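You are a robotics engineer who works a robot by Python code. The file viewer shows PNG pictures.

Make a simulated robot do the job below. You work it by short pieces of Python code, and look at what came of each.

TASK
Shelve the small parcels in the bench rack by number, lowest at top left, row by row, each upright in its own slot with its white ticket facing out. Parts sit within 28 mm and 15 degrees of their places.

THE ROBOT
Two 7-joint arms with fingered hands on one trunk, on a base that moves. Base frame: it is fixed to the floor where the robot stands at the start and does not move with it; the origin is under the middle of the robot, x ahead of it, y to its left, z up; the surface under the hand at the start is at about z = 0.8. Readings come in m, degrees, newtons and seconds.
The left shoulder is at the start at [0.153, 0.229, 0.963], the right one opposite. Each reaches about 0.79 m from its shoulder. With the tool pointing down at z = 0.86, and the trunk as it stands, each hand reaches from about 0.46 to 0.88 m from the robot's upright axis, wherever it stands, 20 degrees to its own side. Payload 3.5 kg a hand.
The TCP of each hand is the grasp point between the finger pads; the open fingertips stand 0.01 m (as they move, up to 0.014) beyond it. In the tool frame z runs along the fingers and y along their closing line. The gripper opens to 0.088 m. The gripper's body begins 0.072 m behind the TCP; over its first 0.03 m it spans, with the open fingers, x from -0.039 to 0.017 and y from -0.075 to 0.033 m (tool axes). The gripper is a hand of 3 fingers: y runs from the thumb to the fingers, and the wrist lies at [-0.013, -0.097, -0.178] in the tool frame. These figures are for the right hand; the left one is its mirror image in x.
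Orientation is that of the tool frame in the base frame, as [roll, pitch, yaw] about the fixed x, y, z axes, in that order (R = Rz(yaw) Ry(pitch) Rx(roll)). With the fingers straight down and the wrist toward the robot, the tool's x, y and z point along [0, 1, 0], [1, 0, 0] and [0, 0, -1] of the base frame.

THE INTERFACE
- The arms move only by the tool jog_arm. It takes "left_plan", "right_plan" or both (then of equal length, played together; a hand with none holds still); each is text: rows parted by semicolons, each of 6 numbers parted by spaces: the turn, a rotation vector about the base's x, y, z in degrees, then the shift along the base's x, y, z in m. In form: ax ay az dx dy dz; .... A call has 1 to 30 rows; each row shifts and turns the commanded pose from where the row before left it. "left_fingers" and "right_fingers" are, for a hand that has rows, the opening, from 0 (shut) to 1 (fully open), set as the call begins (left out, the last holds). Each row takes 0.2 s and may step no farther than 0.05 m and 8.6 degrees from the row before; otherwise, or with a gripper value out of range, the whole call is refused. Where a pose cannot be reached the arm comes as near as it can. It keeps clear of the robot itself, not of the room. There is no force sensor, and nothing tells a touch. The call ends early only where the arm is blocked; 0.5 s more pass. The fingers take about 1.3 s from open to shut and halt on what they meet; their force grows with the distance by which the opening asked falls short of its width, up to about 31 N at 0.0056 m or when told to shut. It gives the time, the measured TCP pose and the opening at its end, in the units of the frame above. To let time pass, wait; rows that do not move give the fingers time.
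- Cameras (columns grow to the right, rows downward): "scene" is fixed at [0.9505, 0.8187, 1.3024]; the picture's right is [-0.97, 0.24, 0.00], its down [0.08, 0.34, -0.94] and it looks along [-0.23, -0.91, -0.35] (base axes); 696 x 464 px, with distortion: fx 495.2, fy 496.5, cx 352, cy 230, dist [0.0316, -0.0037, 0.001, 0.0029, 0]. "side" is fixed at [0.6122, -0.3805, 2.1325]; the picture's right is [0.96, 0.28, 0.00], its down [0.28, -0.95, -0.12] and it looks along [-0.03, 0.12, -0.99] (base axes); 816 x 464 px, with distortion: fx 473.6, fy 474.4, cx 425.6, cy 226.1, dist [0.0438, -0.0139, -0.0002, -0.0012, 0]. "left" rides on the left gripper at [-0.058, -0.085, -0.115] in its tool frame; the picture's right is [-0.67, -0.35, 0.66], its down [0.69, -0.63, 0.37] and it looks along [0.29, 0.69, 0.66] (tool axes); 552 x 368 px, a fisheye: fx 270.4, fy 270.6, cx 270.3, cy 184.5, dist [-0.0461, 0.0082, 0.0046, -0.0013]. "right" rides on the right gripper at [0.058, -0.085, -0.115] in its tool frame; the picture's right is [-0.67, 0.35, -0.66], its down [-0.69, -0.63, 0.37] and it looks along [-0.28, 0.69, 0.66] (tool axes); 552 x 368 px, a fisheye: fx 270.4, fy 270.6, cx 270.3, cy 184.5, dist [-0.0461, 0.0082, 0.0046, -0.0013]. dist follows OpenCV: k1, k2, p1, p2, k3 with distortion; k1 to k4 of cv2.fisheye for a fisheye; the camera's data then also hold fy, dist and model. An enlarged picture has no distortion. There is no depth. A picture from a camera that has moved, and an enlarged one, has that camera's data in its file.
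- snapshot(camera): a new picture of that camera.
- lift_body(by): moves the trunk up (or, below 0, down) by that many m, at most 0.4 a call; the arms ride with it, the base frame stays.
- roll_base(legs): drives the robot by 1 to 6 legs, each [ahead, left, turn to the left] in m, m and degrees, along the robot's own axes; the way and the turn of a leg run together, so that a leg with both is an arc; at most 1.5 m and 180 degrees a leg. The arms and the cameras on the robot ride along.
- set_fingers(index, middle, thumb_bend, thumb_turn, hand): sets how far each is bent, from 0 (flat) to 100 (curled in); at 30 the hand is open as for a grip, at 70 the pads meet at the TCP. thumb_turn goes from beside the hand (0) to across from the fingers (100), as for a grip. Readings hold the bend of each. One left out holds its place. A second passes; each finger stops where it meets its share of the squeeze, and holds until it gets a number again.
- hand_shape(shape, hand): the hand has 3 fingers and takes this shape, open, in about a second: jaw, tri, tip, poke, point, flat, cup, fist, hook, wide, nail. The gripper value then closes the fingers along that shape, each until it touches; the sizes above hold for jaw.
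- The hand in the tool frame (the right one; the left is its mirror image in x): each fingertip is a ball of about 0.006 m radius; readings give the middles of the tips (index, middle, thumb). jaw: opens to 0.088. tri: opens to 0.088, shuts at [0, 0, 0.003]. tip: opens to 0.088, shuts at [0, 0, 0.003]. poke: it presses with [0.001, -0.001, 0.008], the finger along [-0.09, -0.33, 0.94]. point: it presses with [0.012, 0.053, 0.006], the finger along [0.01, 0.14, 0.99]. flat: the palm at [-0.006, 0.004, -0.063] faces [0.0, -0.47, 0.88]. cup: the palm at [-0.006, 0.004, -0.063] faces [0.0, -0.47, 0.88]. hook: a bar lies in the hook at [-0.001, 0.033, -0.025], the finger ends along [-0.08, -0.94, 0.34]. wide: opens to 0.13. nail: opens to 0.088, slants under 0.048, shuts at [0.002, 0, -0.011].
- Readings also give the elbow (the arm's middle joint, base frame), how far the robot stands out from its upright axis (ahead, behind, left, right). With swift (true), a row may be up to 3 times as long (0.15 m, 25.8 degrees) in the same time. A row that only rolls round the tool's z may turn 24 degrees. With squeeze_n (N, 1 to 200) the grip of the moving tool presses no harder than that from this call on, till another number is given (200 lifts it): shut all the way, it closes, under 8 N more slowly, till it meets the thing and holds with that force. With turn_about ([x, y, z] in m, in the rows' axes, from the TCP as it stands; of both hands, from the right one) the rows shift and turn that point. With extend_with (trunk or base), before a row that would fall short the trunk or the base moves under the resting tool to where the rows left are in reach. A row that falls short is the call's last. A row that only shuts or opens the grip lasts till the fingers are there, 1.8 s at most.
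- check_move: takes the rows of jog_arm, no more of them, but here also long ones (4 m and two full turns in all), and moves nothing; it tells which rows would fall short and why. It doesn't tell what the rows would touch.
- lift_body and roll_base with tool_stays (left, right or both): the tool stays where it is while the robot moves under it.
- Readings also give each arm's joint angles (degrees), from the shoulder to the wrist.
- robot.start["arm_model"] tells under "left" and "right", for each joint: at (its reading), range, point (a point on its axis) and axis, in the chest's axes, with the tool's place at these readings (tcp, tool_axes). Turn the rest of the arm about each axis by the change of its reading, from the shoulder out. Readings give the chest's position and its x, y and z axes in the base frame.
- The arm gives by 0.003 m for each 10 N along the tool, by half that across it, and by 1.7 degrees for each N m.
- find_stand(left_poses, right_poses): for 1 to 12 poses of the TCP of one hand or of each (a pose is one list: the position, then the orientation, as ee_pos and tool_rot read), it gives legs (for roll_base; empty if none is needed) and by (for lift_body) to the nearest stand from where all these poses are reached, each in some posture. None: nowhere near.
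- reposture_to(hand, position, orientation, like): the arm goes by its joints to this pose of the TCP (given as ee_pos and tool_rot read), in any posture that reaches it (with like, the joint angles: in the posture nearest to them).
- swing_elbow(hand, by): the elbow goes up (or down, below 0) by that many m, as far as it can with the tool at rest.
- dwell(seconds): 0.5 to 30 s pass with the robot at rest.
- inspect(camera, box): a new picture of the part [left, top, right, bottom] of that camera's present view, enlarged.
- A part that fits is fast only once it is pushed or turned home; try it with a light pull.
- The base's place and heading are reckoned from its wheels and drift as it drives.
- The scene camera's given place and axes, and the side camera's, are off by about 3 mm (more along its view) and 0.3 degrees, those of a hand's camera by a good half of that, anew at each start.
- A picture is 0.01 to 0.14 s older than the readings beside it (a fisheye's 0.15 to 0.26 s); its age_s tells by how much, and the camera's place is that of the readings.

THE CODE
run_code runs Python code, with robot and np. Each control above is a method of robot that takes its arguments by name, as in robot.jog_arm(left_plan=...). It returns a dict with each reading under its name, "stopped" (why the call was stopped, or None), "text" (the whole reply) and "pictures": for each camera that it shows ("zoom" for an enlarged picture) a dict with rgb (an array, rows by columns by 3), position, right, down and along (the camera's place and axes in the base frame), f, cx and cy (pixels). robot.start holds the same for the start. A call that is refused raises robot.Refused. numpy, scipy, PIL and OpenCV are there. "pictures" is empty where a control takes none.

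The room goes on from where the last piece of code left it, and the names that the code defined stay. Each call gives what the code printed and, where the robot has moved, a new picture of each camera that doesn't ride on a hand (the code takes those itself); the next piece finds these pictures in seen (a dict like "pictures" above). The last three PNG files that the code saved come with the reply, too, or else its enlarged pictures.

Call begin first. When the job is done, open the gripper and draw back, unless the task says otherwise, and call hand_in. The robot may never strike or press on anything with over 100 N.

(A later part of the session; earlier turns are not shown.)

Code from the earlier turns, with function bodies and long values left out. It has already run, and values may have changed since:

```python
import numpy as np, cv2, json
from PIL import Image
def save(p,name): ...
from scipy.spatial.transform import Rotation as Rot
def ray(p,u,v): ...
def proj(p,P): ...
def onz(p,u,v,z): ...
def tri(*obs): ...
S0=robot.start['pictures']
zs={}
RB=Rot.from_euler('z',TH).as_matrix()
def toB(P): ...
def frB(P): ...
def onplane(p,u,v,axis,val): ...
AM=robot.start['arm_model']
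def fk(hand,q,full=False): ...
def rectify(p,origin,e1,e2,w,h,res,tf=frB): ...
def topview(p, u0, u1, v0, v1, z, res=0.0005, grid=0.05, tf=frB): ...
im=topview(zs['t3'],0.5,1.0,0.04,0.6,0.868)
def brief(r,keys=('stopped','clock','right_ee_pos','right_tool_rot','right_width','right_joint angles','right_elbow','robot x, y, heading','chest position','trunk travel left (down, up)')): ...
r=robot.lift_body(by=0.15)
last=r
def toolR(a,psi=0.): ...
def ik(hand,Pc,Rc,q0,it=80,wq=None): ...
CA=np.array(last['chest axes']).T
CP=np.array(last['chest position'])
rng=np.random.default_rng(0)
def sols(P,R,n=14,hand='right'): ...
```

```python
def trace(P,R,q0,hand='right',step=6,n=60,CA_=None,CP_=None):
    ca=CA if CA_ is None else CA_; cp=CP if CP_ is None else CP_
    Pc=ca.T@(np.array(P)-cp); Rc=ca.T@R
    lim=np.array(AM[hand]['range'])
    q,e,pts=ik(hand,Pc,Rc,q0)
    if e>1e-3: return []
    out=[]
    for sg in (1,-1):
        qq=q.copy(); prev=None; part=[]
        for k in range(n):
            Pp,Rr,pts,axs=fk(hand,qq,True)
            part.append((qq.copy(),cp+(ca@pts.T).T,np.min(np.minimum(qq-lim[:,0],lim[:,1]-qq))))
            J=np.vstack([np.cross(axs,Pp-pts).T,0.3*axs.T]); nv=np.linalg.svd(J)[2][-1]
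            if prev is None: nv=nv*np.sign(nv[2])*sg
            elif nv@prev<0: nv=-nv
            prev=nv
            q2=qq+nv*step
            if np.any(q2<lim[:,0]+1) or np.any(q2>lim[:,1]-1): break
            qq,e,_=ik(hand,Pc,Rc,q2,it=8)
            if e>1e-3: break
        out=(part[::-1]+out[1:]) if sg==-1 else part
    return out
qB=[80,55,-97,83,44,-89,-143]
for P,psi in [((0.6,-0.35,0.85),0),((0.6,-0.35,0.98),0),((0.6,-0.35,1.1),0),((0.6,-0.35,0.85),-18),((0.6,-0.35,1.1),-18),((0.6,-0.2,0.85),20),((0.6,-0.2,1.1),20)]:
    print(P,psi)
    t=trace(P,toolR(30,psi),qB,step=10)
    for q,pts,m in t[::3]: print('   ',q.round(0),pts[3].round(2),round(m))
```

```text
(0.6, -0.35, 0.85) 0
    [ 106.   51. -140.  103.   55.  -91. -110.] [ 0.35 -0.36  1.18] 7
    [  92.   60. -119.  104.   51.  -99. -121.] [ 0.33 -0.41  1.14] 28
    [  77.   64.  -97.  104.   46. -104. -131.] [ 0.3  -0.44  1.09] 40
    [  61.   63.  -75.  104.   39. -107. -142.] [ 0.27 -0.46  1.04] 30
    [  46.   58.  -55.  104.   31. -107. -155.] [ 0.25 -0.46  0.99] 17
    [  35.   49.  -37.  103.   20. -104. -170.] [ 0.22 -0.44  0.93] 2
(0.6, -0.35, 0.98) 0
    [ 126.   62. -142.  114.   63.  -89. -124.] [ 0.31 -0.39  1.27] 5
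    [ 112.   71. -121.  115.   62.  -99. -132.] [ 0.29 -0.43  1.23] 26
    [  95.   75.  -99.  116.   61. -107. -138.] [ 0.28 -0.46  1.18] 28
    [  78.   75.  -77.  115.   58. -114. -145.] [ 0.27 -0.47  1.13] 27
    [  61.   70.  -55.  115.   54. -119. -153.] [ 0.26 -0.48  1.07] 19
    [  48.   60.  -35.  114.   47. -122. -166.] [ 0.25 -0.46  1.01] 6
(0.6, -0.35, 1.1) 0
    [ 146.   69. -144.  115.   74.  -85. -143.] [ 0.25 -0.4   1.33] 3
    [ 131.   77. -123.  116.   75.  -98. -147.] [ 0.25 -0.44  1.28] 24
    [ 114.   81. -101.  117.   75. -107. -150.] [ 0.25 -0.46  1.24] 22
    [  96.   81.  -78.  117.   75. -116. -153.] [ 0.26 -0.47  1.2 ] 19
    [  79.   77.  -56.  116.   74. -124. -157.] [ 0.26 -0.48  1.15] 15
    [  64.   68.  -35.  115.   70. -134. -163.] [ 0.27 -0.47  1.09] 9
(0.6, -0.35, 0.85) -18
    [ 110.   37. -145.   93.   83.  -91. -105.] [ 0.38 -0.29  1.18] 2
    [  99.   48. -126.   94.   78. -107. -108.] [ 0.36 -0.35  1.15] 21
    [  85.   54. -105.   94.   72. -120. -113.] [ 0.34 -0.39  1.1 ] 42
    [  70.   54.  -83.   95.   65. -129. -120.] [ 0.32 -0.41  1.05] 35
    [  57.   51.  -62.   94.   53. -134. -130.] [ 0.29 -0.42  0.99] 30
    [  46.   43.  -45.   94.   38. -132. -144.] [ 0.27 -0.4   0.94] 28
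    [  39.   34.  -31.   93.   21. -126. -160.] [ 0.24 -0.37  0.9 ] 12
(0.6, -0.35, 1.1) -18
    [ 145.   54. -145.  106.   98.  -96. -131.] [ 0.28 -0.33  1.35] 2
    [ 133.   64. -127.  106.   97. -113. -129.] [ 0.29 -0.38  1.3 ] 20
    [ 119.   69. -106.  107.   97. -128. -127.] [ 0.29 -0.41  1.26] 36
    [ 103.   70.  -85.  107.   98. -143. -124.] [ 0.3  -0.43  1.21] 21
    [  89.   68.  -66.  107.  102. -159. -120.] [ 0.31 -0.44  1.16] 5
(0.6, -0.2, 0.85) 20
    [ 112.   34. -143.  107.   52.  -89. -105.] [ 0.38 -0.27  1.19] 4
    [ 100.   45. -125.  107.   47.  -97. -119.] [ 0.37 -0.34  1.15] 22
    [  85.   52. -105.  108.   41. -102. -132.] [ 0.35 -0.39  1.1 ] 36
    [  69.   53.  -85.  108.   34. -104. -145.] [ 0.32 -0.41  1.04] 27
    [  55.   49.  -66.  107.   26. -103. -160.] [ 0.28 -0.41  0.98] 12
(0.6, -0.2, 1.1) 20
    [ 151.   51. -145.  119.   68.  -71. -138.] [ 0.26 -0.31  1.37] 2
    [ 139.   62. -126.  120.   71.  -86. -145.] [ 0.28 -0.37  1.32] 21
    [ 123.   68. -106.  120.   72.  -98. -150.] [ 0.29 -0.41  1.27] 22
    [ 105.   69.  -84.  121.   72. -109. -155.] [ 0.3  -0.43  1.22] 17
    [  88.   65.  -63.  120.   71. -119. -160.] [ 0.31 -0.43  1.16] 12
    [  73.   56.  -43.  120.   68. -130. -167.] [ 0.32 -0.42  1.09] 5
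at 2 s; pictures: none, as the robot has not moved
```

```python
def best(Pb,a,base,psi=0,q0=[95,58,-105,100,75,-120,-120],R=None):
    P=frB(np.array(Pb)-np.array([base[0],base[1],0])); R=RB@toolR(a,psi) if R is None else R
    t=trace(P,R,q0,step=10,n=12)
    if not t: return None
    q,pts,m=max(t,key=lambda x:x[2])
    return q,toB(pts)+np.array([base[0],base[1],0]),m
for base,lst in [((-0.05,0.0),[(0.56,v,z) for v in (-0.05,-0.27,-0.49) for z in (0.85,1.11)]+[(0.42,v,z) for v in (-0.05,-0.49) for z in (0.85,1.11)]),
                 ((0.12,0.55),[(u,v,0.85) for u in (0.58,0.87) for v in (0.09,0.3,0.53)]),
                 ((0.0,0.55),[(u,v,0.85) for u in (0.58,0.72) for v in (0.09,0.3,0.53)])]:
    print('base',base)
    for Pb in lst:
        b=best(Pb,30,base)
        print('  ',Pb,None if b is None else (b[0].round(0),'elbow',b[1][3].round(2),'j5',b[1][4].round(2),'j6',b[1][5].round(2),'j7',b[1][6].round(2),round(b[2])))
```

```text
base (-0.05, 0.0)
   (0.56, -0.05, 0.85) (array([  96.,   37., -114.,   97.,   97., -134.,  -90.]), 'elbow', array([ 0.4 , -0.17,  1.12]), 'j5', array([ 0.42, -0.1 ,  1.06]), 'j6', array([0.4 , 0.05, 0.93]), 'j7', array([0.44, 0.01, 0.91]), 30)
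   (0.56, -0.05, 1.11) (array([ 133.,   51., -115.,  109.,  121., -135., -107.]), 'elbow', array([ 0.35, -0.21,  1.31]), 'j5', array([ 0.38, -0.12,  1.28]), 'j6', array([0.4 , 0.05, 1.19]), 'j7', array([0.44, 0.01, 1.17]), 29)
   (0.56, -0.27, 0.85) (array([  25.,   64.,  -37.,  116.,   39., -127., -141.]), 'elbow', array([ 0.26, -0.42,  0.97]), 'j5', array([ 0.32, -0.35,  0.95]), 'j6', array([ 0.4 , -0.17,  0.93]), 'j7', array([ 0.44, -0.21,  0.91]), 28)
   (0.56, -0.27, 1.11) (array([  64.,   93.,  -41.,  128.,   96., -147., -133.]), 'elbow', array([ 0.29, -0.44,  1.17]), 'j5', array([ 0.34, -0.36,  1.18]), 'j6', array([ 0.4 , -0.17,  1.19]), 'j7', array([ 0.44, -0.21,  1.17]), 16)
   (0.56, -0.49, 0.85) (array([  64.,  100., -107.,  105.,   24.,  -74., -126.]), 'elbow', array([ 0.25, -0.46,  1.16]), 'j5', array([ 0.31, -0.45,  1.09]), 'j6', array([ 0.4 , -0.39,  0.93]), 'j7', array([ 0.44, -0.43,  0.91]), 39)
   (0.56, -0.49, 1.11) None
   (0.42, -0.05, 0.85) (array([ 107.,   22., -126.,  117.,  123., -137.,  -55.]), 'elbow', array([ 0.38, -0.09,  1.15]), 'j5', array([ 0.36, -0.03,  1.07]), 'j6', array([0.26, 0.05, 0.93]), 'j7', array([0.3 , 0.01, 0.91]), 21)
   (0.42, -0.05, 1.11) (array([ 154.,   41., -123.,  131.,  140., -125.,  -91.]), 'elbow', array([ 0.27, -0.16,  1.39]), 'j5', array([ 0.28, -0.08,  1.33]), 'j6', array([0.26, 0.05, 1.19]), 'j7', array([0.3 , 0.01, 1.17]), 13)
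   (0.42, -0.49, 0.85) (array([  -6.,  112.,  -53.,  127.,   18.,  -90., -105.]), 'elbow', array([ 0.2 , -0.48,  1.2 ]), 'j5', array([ 0.23, -0.46,  1.11]), 'j6', array([ 0.26, -0.39,  0.93]), 'j7', array([ 0.3 , -0.43,  0.91]), 17)
   (0.42, -0.49, 1.11) None
base (0.12, 0.55)
   (0.58, 0.09, 0.85) (array([  71.,  109., -132.,  132.,   17.,  -99., -104.]), 'elbow', array([0.38, 0.07, 1.19]), 'j5', array([0.4, 0.1, 1.1]), 'j6', array([0.42, 0.19, 0.93]), 'j7', array([0.46, 0.15, 0.91]), 12)
   (0.58, 0.3, 0.85) (array([  97.,   55., -144.,  140.,   95., -147.,  -45.]), 'elbow', array([0.57, 0.28, 1.14]), 'j5', array([0.53, 0.32, 1.06]), 'j6', array([0.42, 0.4 , 0.93]), 'j7', array([0.46, 0.36, 0.91]), 3)
   (0.58, 0.53, 0.85) (array([ 108.,   17., -124.,  113.,  127., -136.,  -56.]), 'elbow', array([0.54, 0.49, 1.15]), 'j5', array([0.52, 0.55, 1.08]), 'j6', array([0.42, 0.63, 0.93]), 'j7', array([0.46, 0.59, 0.91]), 23)
   (0.87, 0.09, 0.85) (array([  78.,   79., -115.,   73.,   36.,  -59., -141.]), 'elbow', array([0.5 , 0.16, 1.13]), 'j5', array([0.58, 0.15, 1.07]), 'j6', array([0.71, 0.19, 0.93]), 'j7', array([0.75, 0.15, 0.91]), 31)
   (0.87, 0.3, 0.85) (array([  84.,   62., -108.,   82.,   56.,  -93., -132.]), 'elbow', array([0.55, 0.24, 1.11]), 'j5', array([0.62, 0.28, 1.05]), 'j6', array([0.71, 0.4 , 0.93]), 'j7', array([0.75, 0.36, 0.91]), 39)
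   (0.87, 0.53, 0.85) (array([  88.,   26., -102.,   52.,   72., -106., -134.]), 'elbow', array([0.56, 0.42, 1.06]), 'j5', array([0.63, 0.48, 1.02]), 'j6', array([0.71, 0.63, 0.93]), 'j7', array([0.75, 0.59, 0.91]), 38)
base (0.0, 0.55)
   (0.58, 0.09, 0.85) (array([   6.,   98.,  -41.,  113.,   27.,  -84., -134.]), 'elbow', array([0.26, 0.07, 1.13]), 'j5', array([0.32, 0.09, 1.06]), 'j6', array([0.42, 0.19, 0.93]), 'j7', array([0.46, 0.15, 0.91]), 31)
   (0.58, 0.3, 0.85) (array([  25.,   62.,  -40.,  121.,   45., -139., -132.]), 'elbow', array([0.31, 0.14, 0.97]), 'j5', array([0.36, 0.21, 0.94]), 'j6', array([0.42, 0.4 , 0.93]), 'j7', array([0.46, 0.36, 0.91]), 23)
   (0.58, 0.53, 0.85) (array([ 102.,   28., -120.,   97.,  106., -131.,  -84.]), 'elbow', array([0.45, 0.43, 1.14]), 'j5', array([0.46, 0.5 , 1.07]), 'j6', array([0.42, 0.63, 0.93]), 'j7', array([0.46, 0.59, 0.91]), 27)
   (0.72, 0.09, 0.85) (array([  73.,   85., -108.,   82.,   33.,  -65., -139.]), 'elbow', array([0.36, 0.13, 1.13]), 'j5', array([0.44, 0.14, 1.07]), 'j6', array([0.56, 0.19, 0.93]), 'j7', array([0.6 , 0.15, 0.91]), 33)
   (0.72, 0.3, 0.85) (array([  79.,   66., -101.,   91.,   55., -101., -129.]), 'elbow', array([0.42, 0.22, 1.1 ]), 'j5', array([0.48, 0.26, 1.05]), 'j6', array([0.56, 0.4 , 0.93]), 'j7', array([0.6 , 0.36, 0.91]), 43)
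   (0.72, 0.53, 0.85) (array([  85.,   30.,  -95.,   64.,   72., -118., -126.]), 'elbow', array([0.44, 0.4 , 1.06]), 'j5', array([0.5 , 0.46, 1.02]), 'j6', array([0.56, 0.63, 0.93]), 'j7', array([0.6 , 0.59, 0.91]), 46)
at 2 s; pictures: none, as the robot has not moved
```

```python
ps=seen['side']
for nm,px,z in [('table leg',(112,137),0),('table edge',(45,3),0.75),('paper',(35,125),0),('red bit',(73,268),0),('scrap',(15,238),0),('mat corner',(70,360),0),('mat',(230,462),0),('shelf post',(48,340),0.0),('shelf corner',(30,350),0.5),('cabinet',(640,32),0),('cabinet2',(597,2),0),('wall',(700,30),0),('base fr',(345,210),0.15),('base f',(375,150),0.15),('bench rt',(345,403),0.8),('wall@bench',(672,127),0.8)]:
    print(nm,toB(onz(ps,*px,z)))
im=topview(ps,-1.2,1.3,-1.4,1.3,0.0,res=0.003,grid=0.2); Image.fromarray(im).save('a.png')
Image.fromarray(cv2.resize(robot.snapshot(camera='left')['pictures']['left']['rgb'],None,fx=1.5,fy=1.5)).save('b.png')
```

```text
table leg [-0.8542 -0.4317  0.    ]
table edge [-0.7283 -0.1269  0.75  ]
paper [-1.1672 -0.5825  0.    ]
red bit [-0.6179 -0.9894  0.    ]
scrap [-0.9066 -1.0272  0.    ]
mat corner [-0.3751 -1.2986  0.    ]
mat [ 0.4412 -1.2493  0.    ]
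shelf post [-0.5055 -1.2857  0.    ]
shelf corner [-0.2495 -1.0813  0.5   ]
cabinet [0.8649 1.3703 0.    ]
cabinet2 [0.6181 1.3838 0.    ]
wall [1.0908 1.5332 0.    ]
base fr [ 0.2439 -0.1109  0.15  ]
base f [0.1983 0.1734 0.15  ]
bench rt [ 0.7009 -0.557   0.8   ]
wall@bench [1.03   0.5984 0.8   ]
at 2 s; pictures: a.png, b.png
```

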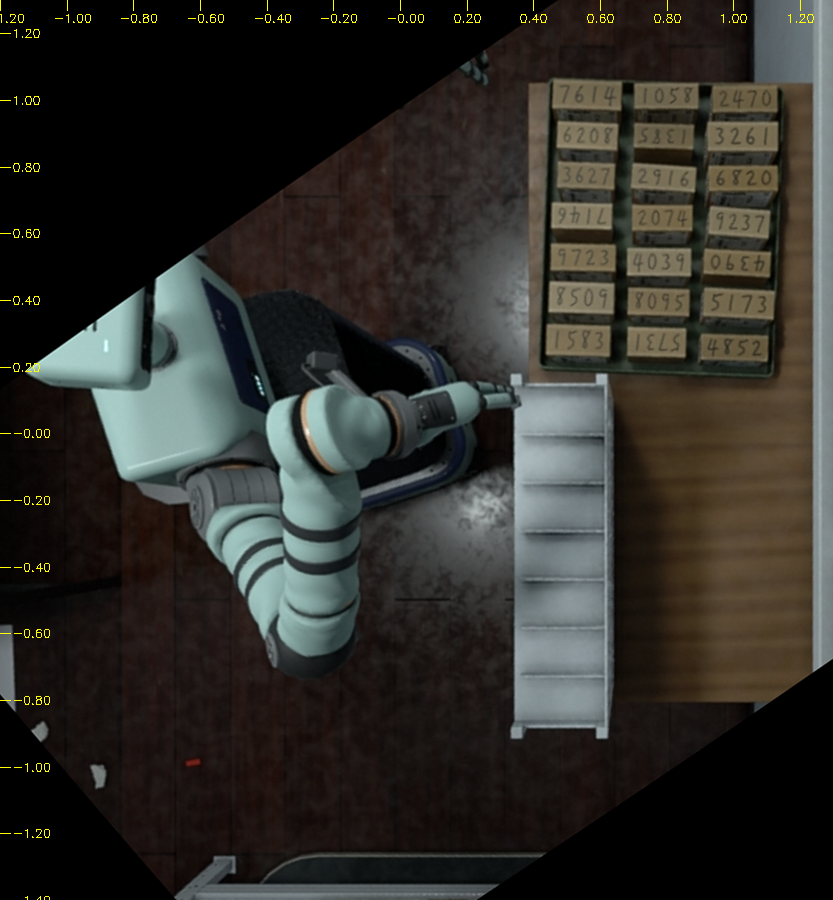

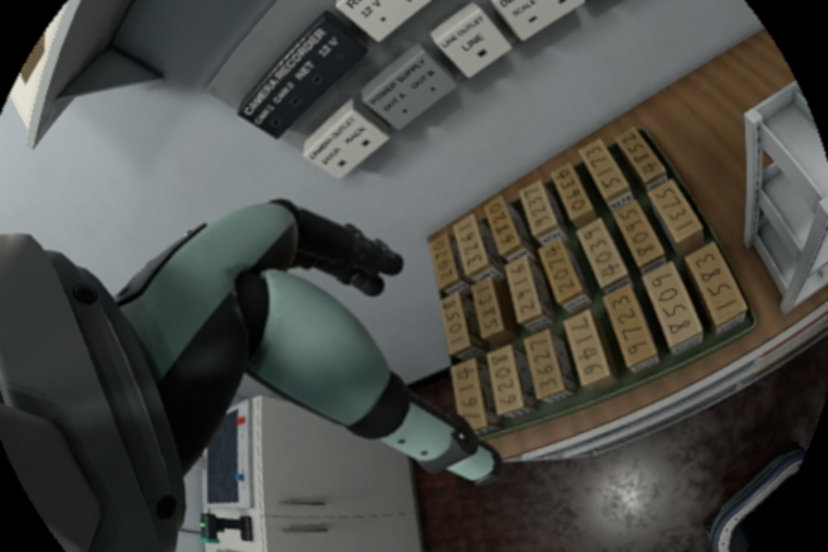

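```python
for q in [[0,15,0,70,0,0,0],[0,15,0,90,0,0,0],[-10,15,0,100,0,-30,0],[10,15,0,60,60,-60,0],[0,20,-10,95,90,-90,60]]:
    P,R,pts,axs=fk('left',q,True)
    print(q,(CP+CA@P).round(3),Rot.from_matrix(CA@R).as_euler('xyz',degrees=True).round(0),'elbow',(CP+CA@pts[3]).round(2),'wrist',(CP+CA@pts[5]).round(2))
print(best((0.45,-0.15,1.25),30,(0,0)))
print(robot.check_move(left_plan='0 0 0 -0.1 0.2 0; 0 0 0 -0.1 0.05 -0.4')['text'])
```

```text
[0, 15, 0, 70, 0, 0, 0] [0.433 0.363 0.532] [157. -15.  87.] elbow [0.04 0.32 0.82] wrist [0.27 0.35 0.66]
[0, 15, 0, 90, 0, 0, 0] [0.509 0.321 0.678] [137. -15.  87.] elbow [0.04 0.32 0.82] wrist [0.32 0.33 0.74]
[-10, 15, 0, 100, 0, -30, 0] [0.407 0.365 0.618] [166. -28.  81.] elbow [-0.02  0.32  0.83] wrist [0.26 0.33 0.75]
[10, 15, 0, 60, 60, -60, 0] [0.349 0.264 0.473] [-156.   21.   92.] elbow [0.1  0.31 0.82] wrist [0.33 0.35 0.66]
[0, 20, -10, 95, 90, -90, 60] [0.299 0.132 0.635] [-116.   37.  131.] elbow [0.04 0.34 0.83] wrist [0.32 0.29 0.76]
None
every row is in reach
left fingertips at the last pose, as now bent (base frame): [[0.391, 0.363, 0.929], [0.392, 0.377, 0.928], [0.292, 0.368, 0.93]]
at 2 s; pictures: scene, side
```

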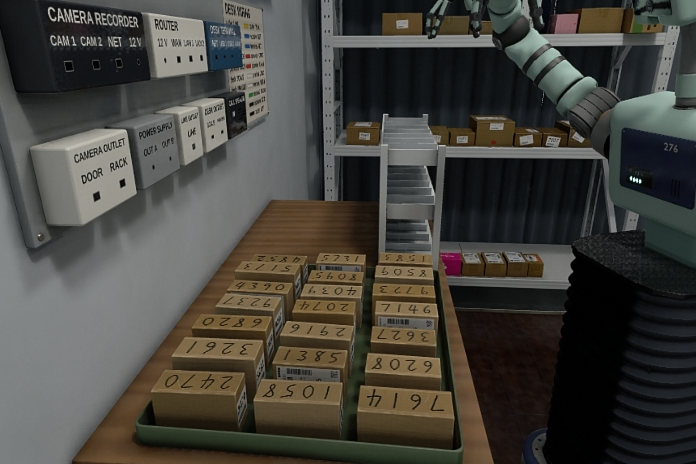

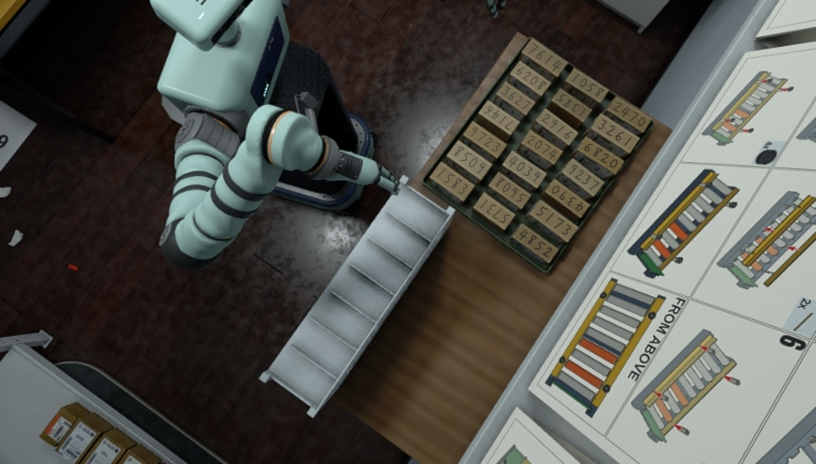

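```python
def call(fn,**k):
    global last
    r=getattr(robot,fn)(**k)
    if 'right_ee_pos' in r: last=r
    if r.get('stopped'): print('STOPPED',fn,r['stopped'])
    return r
def pose(hand='right'):
    return np.array(last[hand+'_ee_pos'],float),Rot.from_euler('xyz',last[hand+'_tool_rot'],degrees=True).as_matrix()
def mkrows(P0,R0,P1,R1,step=0.04,astep=7.0):
    d=np.array(P1)-P0; rv=np.degrees(Rot.from_matrix(R1@R0.T).as_rotvec())
    n=max(1,int(np.ceil(max(np.linalg.norm(d)/step,np.linalg.norm(rv)/astep))))
    return [np.r_[rv/n,d/n]]*n
def fmt(rows): return '; '.join(' '.join('%.5f'%x for x in r) for r in rows)
def jog(rows,hand='right',fingers=None,**k):
    for i in range(0,len(rows),30):
        a={hand+'_plan':fmt(rows[i:i+30])}
        if fingers is not None and i==0: a[hand+'_fingers']=fingers
        r=call('jog_arm',**a,**k)
        if r.get('stopped'): break
    return r
P,R=pose('left')
r=jog(mkrows(P,R,(0.42,0.25,1.33),R)+mkrows(np.array((0.42,0.25,1.33)),R,(0.36,0.25,0.92),R),'left')
def base(): 
    x,y,h=last['robot x, y, heading']; b=toB((x,y,0)); return np.array([b[0],b[1],h])
def drive(u,v,heading=0.0):
    x,y,h=last['robot x, y, heading']; d=frB((u,v,0))-np.array([x,y,0])
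    d=Rot.from_euler('z',-h,degrees=True).apply(d)
    return call('roll_base',legs=[[float(d[0]),float(d[1]),float(heading-h)]])
r=drive(-0.14,0.0)
print(r['text']); print(base())
```

```text
clock: 9.1
left_ee_pos: [0.2486, 0.2962, 1.0606]
left_tool_rot: [-180.0, 0.0, 89.9]
left_width: 0.0879
left_shape: jaw
left_bend: [30.0, 30.0, 30.0, 97.0]
left_fingertips: [[-0.0048, 0.0482, 0.0016], [0.009, 0.0499, 0.0033], [0.0009, -0.0497, 0.0013]]
left_joint angles: [51.6, 70.0, 0.1, 144.2, 137.1, -147.7, 125.6]
left_elbow: [0.1042, 0.537, 1.0747]
right_ee_pos: [0.3272, -0.1901, 1.3258]
right_tool_rot: [179.7, 0.2, 89.9]
right_width: 0.0873
right_shape: jaw
right_bend: [30.0, 30.0, 30.0, 97.0]
right_fingertips: [[0.005, 0.0489, 0.0025], [-0.0096, 0.0493, 0.003], [-0.0005, -0.0495, 0.0009]]
right_joint angles: [144.4, 78.2, -81.5, 90.7, 144.5, -120.8, 86.2]
right_elbow: [0.0814, -0.3811, 1.3358]
trunk travel left (down, up): [-0.199, 0.256]
robot x, y, heading: [-0.1253, 0.0439, 0.2]
stands out: [0.52, 0.262, 0.568, 0.493]
chest position: [-0.1059, 0.0447, 1.1201]
chest axes: [[0.9849, -0.0008, -0.1733], [0.0006, 1.0, -0.0009], [0.1733, 0.0008, 0.9849]]
[-0.1327  0.003   0.2   ]
at 9 s; pictures: scene, side
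```

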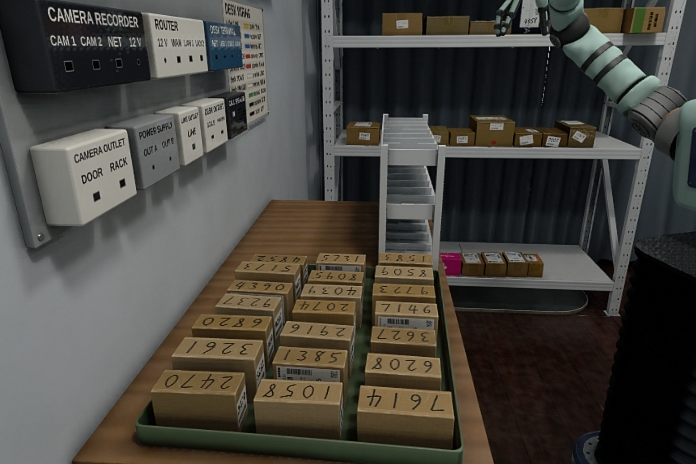

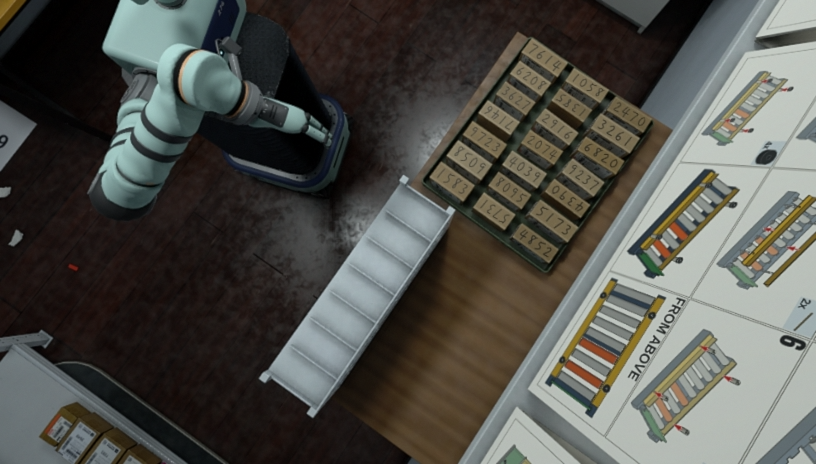

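```python
KNOWN=('clock','left_','right_','trunk travel','robot x','stands out','chest ')
def call(fn,**k):
    global last,CA,CP
    r=getattr(robot,fn)(**k)
    if 'right_ee_pos' in r:
        last=r; CA=np.array(r['chest axes']).T; CP=np.array(r['chest position'])
    extra=[l for l in r['text'].split('\n') if l.strip() and not l.startswith(KNOWN)]
    if r.get('stopped') or extra: print('  [%s]'%fn,r.get('stopped'),' | '.join(extra))
    return r
CA=np.array(last['chest axes']).T; CP=np.array(last['chest position'])
def rep_q(hand,q):
    P,R=fk(hand,q); P=CP+CA@P; e=Rot.from_matrix(CA@R).as_euler('xyz',degrees=True)
    try: return call('reposture_to',hand=hand,position=P.tolist(),orientation=e.tolist(),like=[float(x) for x in q])
    except robot.Refused as ex: print('refused',ex)
for q in [[10,35,0,115,80,-90,80],[-15,14,0,70,30,-30,30]]:
    P,R,pts,axs=fk('left',q,True); print((CP+CA@P).round(3),(CP+CA@pts[3]).round(2))
    r=rep_q('left',q)
    print(last['left_ee_pos'],last['left_joint angles'],last['stands out'])
```

```text
[0.309 0.275 0.789] [-0.03  0.46  0.87]
[0.3087, 0.275, 0.7891] [9.1, 35.4, 0.1, 116.4, 80.1, -89.9, 80.5] [0.523, 0.262, 0.485, 0.494]
[0.069 0.389 0.429] [-0.17  0.36  0.84]
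[0.0694, 0.3878, 0.4287] [-15.3, 14.9, -1.0, 70.3, 30.5, -29.4, 30.6] [0.523, 0.262, 0.409, 0.494]
at 12 s; pictures: scene, side
```

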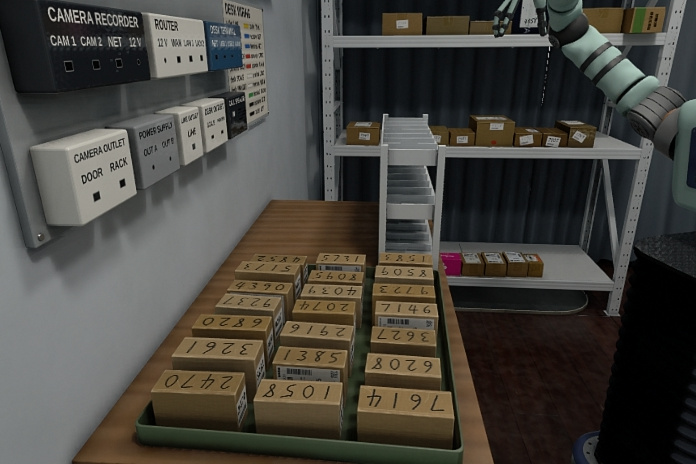

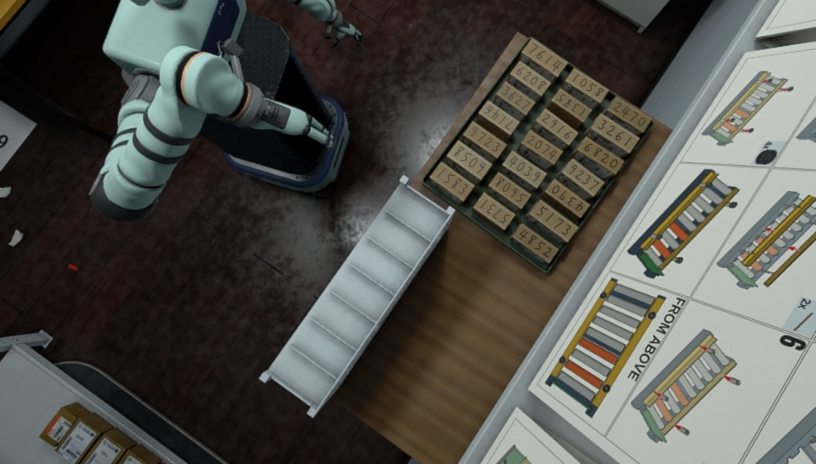

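```python
def bestq(Pb,Rb,q0=[95,58,-105,100,75,-120,-120],n=12):
    t=trace(frB(Pb),RB@Rb,q0,step=10,n=n)
    if not t: return None
    q,pts,m=max(t,key=lambda x:x[2]); return q,toB(pts),m
for Pb in [(0.47,-0.15,1.25),(0.5,-0.1,1.25),(0.47,-0.15,1.1),(0.45,-0.15,0.9),(0.45,-0.15,1.0)]:
    print(Pb,bestq(Pb,toolR(30))[::2], bestq(Pb,toolR(45))[::2])
q=bestq((0.47,-0.15,1.28),toolR(45))[0]
r=rep_q('right',q); brief(last); print(toB(last['right_ee_pos']))
```

```text
(0.47, -0.15, 1.25) (array([ 145.7   ,   74.0679, -111.1061,  111.1809,  121.3473, -141.5166, -129.0076]), np.float64(22.48337964635968)) (array([ 148.0035,   71.1367, -112.3642,  100.5806,  132.9194, -140.8646, -142.8582]), np.float64(21.99654081689434))
(0.5, -0.1, 1.25) (array([ 141.4873,   63.455 , -109.2786,   99.5563,  119.3665, -137.7983, -131.7572]), np.float64(26.20174758690058)) (array([ 143.2319,   60.5671, -110.1927,   88.4016,  130.9993, -137.5847, -146.1827]), np.float64(25.81732906895232))
(0.47, -0.15, 1.1) (array([ 134.3705,   69.6553, -122.1722,  122.708 ,  107.161 , -129.5882, -112.6958]), np.float64(21.291987420657534)) (array([ 131.6959,   72.1078, -113.6627,  115.7663,  117.9171, -130.0075, -129.4617]), np.float64(28.233749394949612))
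(0.45, -0.15, 0.9) (array([ 100.0009,   57.5433, -117.9014,  119.5547,   93.921 , -136.2928,  -86.4334]), np.float64(24.445307176613113)) (array([ 106.7288,   60.3464, -118.8689,  117.8687,   96.3806, -119.5804, -110.1972]), np.float64(26.13131895411982))
(0.45, -0.15, 1.0) (array([ 122.8567,   62.1269, -126.6656,  126.3554,  101.1722, -128.4845,  -95.8671]), np.float64(17.644571441341824)) (array([ 125.0363,   66.1608, -122.6364,  122.115 ,  107.1372, -119.8436, -118.4316]), np.float64(21.885019449448592))
stopped=None; clock=16.6; right_ee_pos=[0.4001, -0.2872, 1.2803]; right_tool_rot=[179.8, -44.9, -17.8]; right_width=0.0873; right_joint angles=[150.9, 70.5, -111.5, 96.9, 136.6, -145.1, -144.1]; right_elbow=[0.0943, -0.3516, 1.3556]; robot x, y, heading=[-0.1251, 0.0438, 0.2]; chest position=[-0.1041, 0.0443, 1.1192]; trunk travel left (down, up)=[-0.199, 0.256]
[ 0.4693 -0.1495  1.2803]
at 17 s; pictures: scene, side
```

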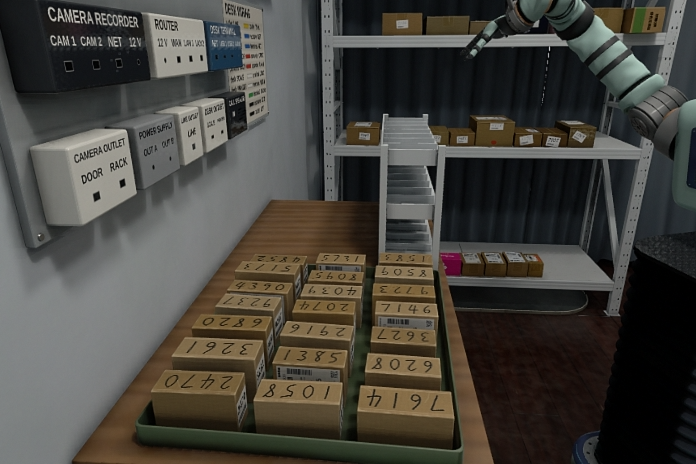

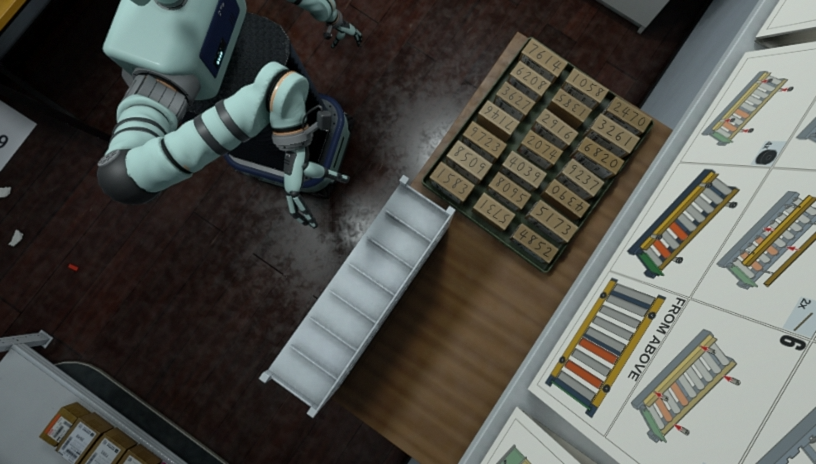

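```python
def poseB():
    P,R=pose(); return toB(P),RB.T@R
def moveB(*wps,step=0.04,astep=7.0,fingers=None,**k):
    P,R=pose(); rows=[]
    for Pb,Rb in wps:
        P1=frB(Pb); R1=R if Rb is None else RB@Rb
        rows+=mkrows(P,R,P1,R1,step,astep); P,R=P1,R1
    r=jog(rows,fingers=fingers,**k)
    Pn,Rn=pose(); e=toB(Pn-P); ea=np.degrees(np.linalg.norm(Rot.from_matrix(Rn@R.T).as_rotvec()))
    if np.linalg.norm(e)>0.004 or ea>1.5: print('  move error',e,round(ea,2))
    return r
def snap(cam='right'): return robot.snapshot(camera=cam)['pictures'][cam]
def zoom_at(cam,Pb,half):
    p=S0[cam]; c=proj(p,frB(Pb))[0]; h,w=p['rgb'].shape[:2]
    box=[max(0,c[0]-half*w/h),max(0,c[1]-half),min(w,c[0]+half*w/h),min(h,c[1]+half)]
    return robot.inspect(camera=cam,box=[int(round(b)) for b in box])['pictures']['zoom']
r=moveB(((0.46,-0.15,1.15),toolR(30)),fingers=0.66)
call('dwell',seconds=0.5)
brief(last); print(last['right_fingertips'],last['right_bend'])
Pb,Rb=poseB()
zt=zoom_at('side',Pb+Rb@np.array([0,-0.03,-0.06]),55)
def gridim(im,res,x0,y0,sx=1,sy=1,g=0.01):
    im=im.copy(); ov=im.copy(); h,w=im.shape[:2]
    for k in range(-200,200):
        x=int(round((k*g-x0)*sx/res)); y=int(round((k*g-y0)*sy/res))
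        if 0<=x<w:
            cv2.line(ov,(x,0),(x,h),(255,255,0),1)
            if k%2==0: cv2.putText(im,'%d'%round(k*g*1000),(x-12,12),0,0.38,(255,255,0),1)
        if 0<=y<h:
            cv2.line(ov,(0,y),(w,y),(255,255,0),1)
            if k%2==0: cv2.putText(im,'%d'%round(k*g*1000),(0,y+4),0,0.38,(255,255,0),1)
    return cv2.addWeighted(im,0.85,ov,0.15,0)
res=0.0003
im=rectify(zt,Pb+Rb@np.array([0,-0.15,0.03]),Rb[:,1],-Rb[:,2],800,800,res)
Image.fromarray(gridim(im,res,-0.15,0.03,1,-1)).save('a.png')
zc=zoom_at('scene',Pb+Rb@np.array([0,-0.03,-0.06]),55); save(zc,'b.png')
def up(p,s=2): return cv2.resize(p['rgb'],None,fx=s,fy=s,interpolation=cv2.INTER_CUBIC)
p1=snap(); Image.fromarray(up(p1)).save('c.png')
```

```text
[jog_arm] None right joints allow a turn about the tool's z of: [190.0, -60.0]
stopped=None; clock=18.4; right_ee_pos=[0.3888, -0.2842, 1.1509]; right_tool_rot=[-179.9, -59.9, -17.8]; right_width=0.0555; right_joint angles=[141.3, 73.1, -119.9, 124.1, 114.8, -134.9, -115.1]; right_elbow=[0.1123, -0.3709, 1.3245]; robot x, y, heading=[-0.1251, 0.0438, 0.2]; chest position=[-0.1039, 0.0441, 1.122]; trunk travel left (down, up)=[-0.199, 0.256]
[[0.0048, 0.0347, 0.0029], [-0.0092, 0.0355, 0.003], [0.0003, -0.0346, 0.0017]] [43.0, 44.0, 47.0, 100.0]
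at 18 s; pictures: scene, side, a.png, b.png, c.png
```

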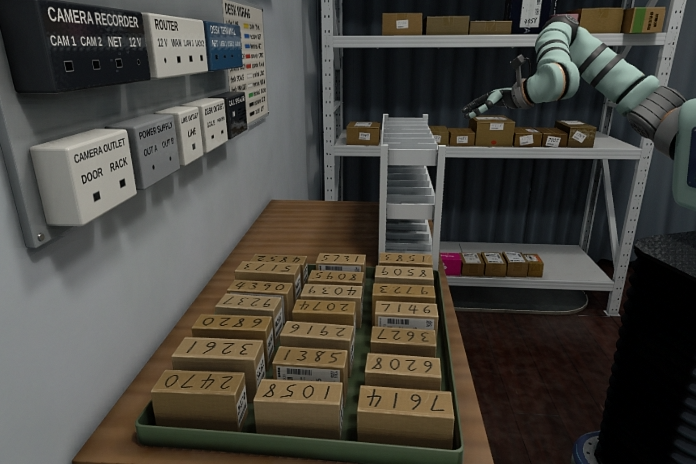

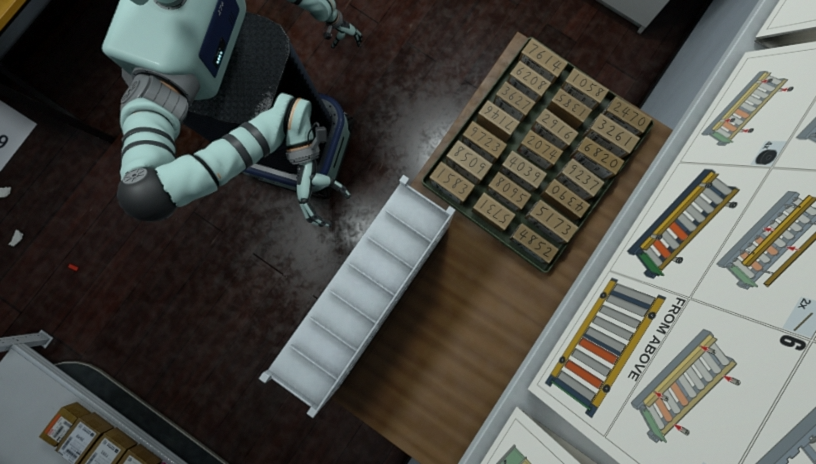

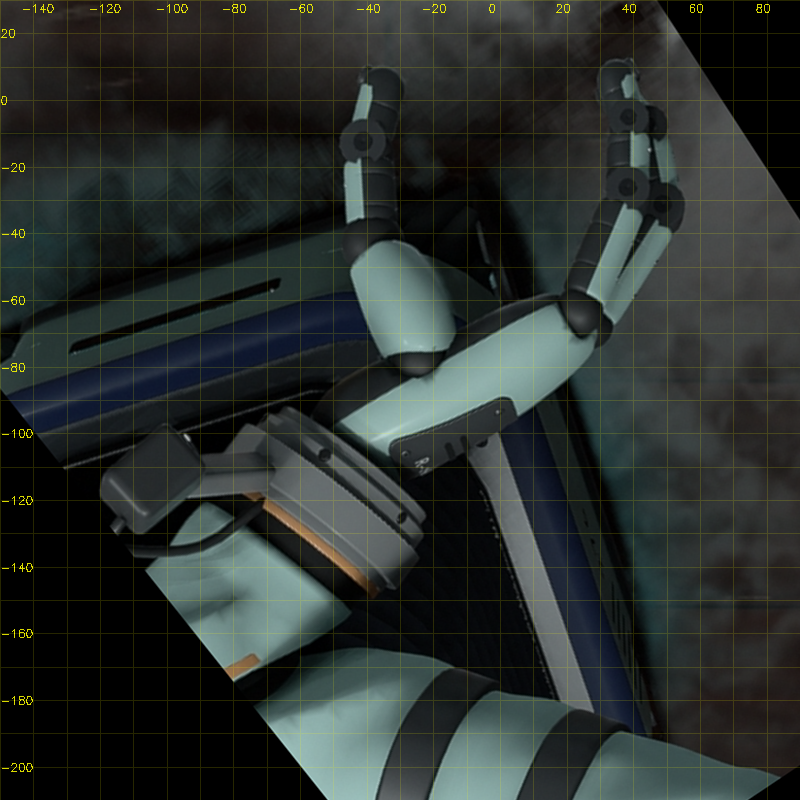

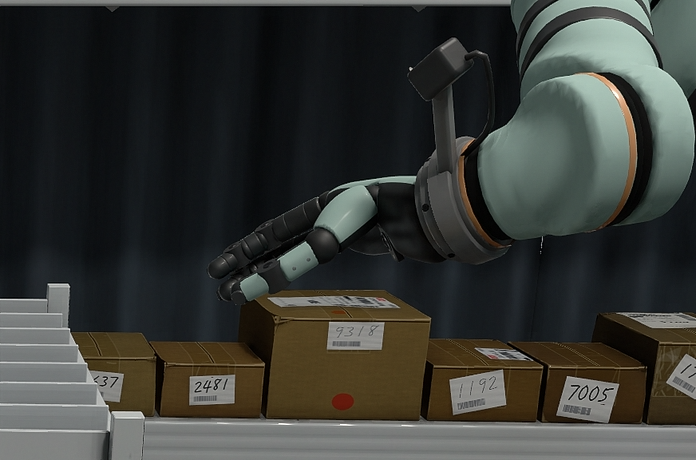

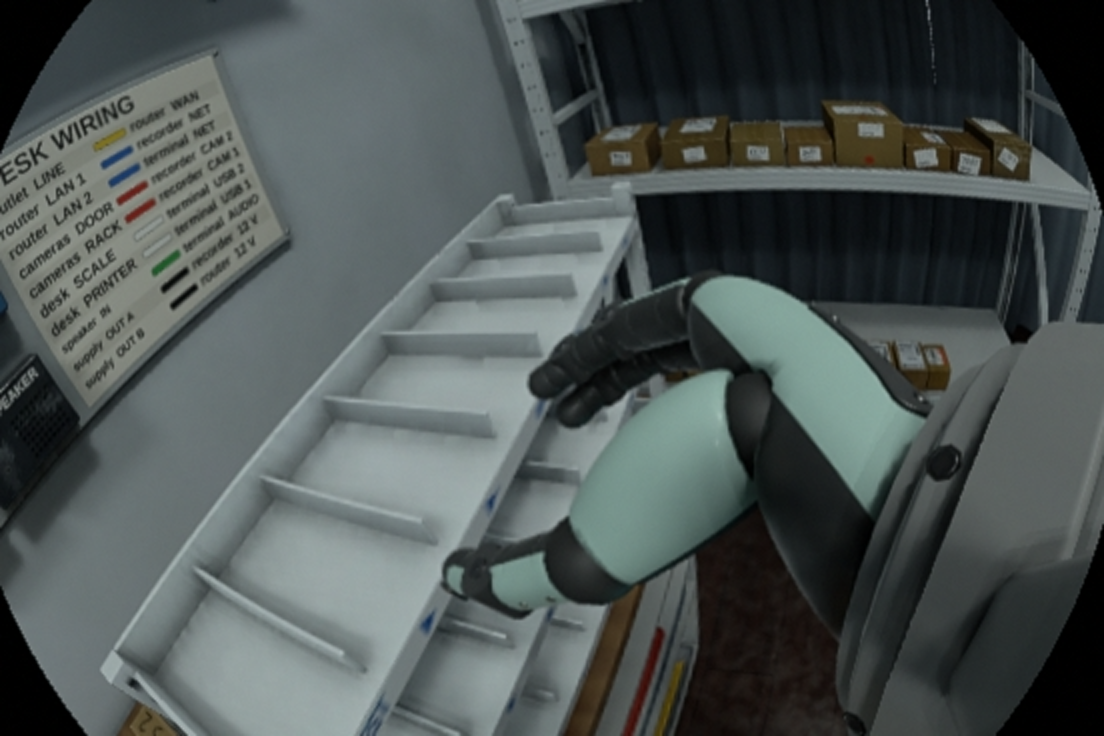

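```python
RV=[]
def shot():
    p=snap(); P,R=poseB(); p['tcp']=P; p['R']=R; p['base']=base(); return p
KNOWN=KNOWN+('right joints allow','left joints allow')
RV.append(shot())
for Pb,Rb in [((0.45,-0.10,1.05),toolR(30)),((0.45,-0.10,0.93),toolR(30)),((0.43,-0.22,0.95),toolR(15,30)),((0.43,-0.22,1.08),toolR(20,30))]:
    moveB((Pb,Rb)); call('dwell',seconds=0.5); RV.append(shot()); print(last['right_joint angles'],toB(last['right_elbow']),last['chest position'])
for n,i in zip('abc',(2,3,4)): Image.fromarray(up(RV[i])).save(n+'.png')
```

```text
move error [ 0.0042  0.0009 -0.0009] 0.45
[130.6, 55.6, -123.4, 121.3, 112.9, -129.6, -98.6] [ 0.2668 -0.2304  1.2988] [-0.1037, 0.0445, 1.122]
[115.8, 45.5, -128.2, 117.7, 103.0, -125.1, -86.5] [ 0.3059 -0.1895  1.2283] [-0.1031, 0.0449, 1.1209]
[105.3, 90.2, -142.4, 139.0, 17.6, -107.8, -106.8] [ 0.2155 -0.4093  1.205 ] [-0.1044, 0.0442, 1.1182]
  move error [0.0055 0.     0.0028] 0.15
[-8.6, 99.8, 19.3, 142.5, 49.2, -93.2, -160.1] [ 0.118  -0.4815  1.1681] [-0.1063, 0.043, 1.1195]
at 27 s; pictures: scene, side, a.png, b.png, c.png
```

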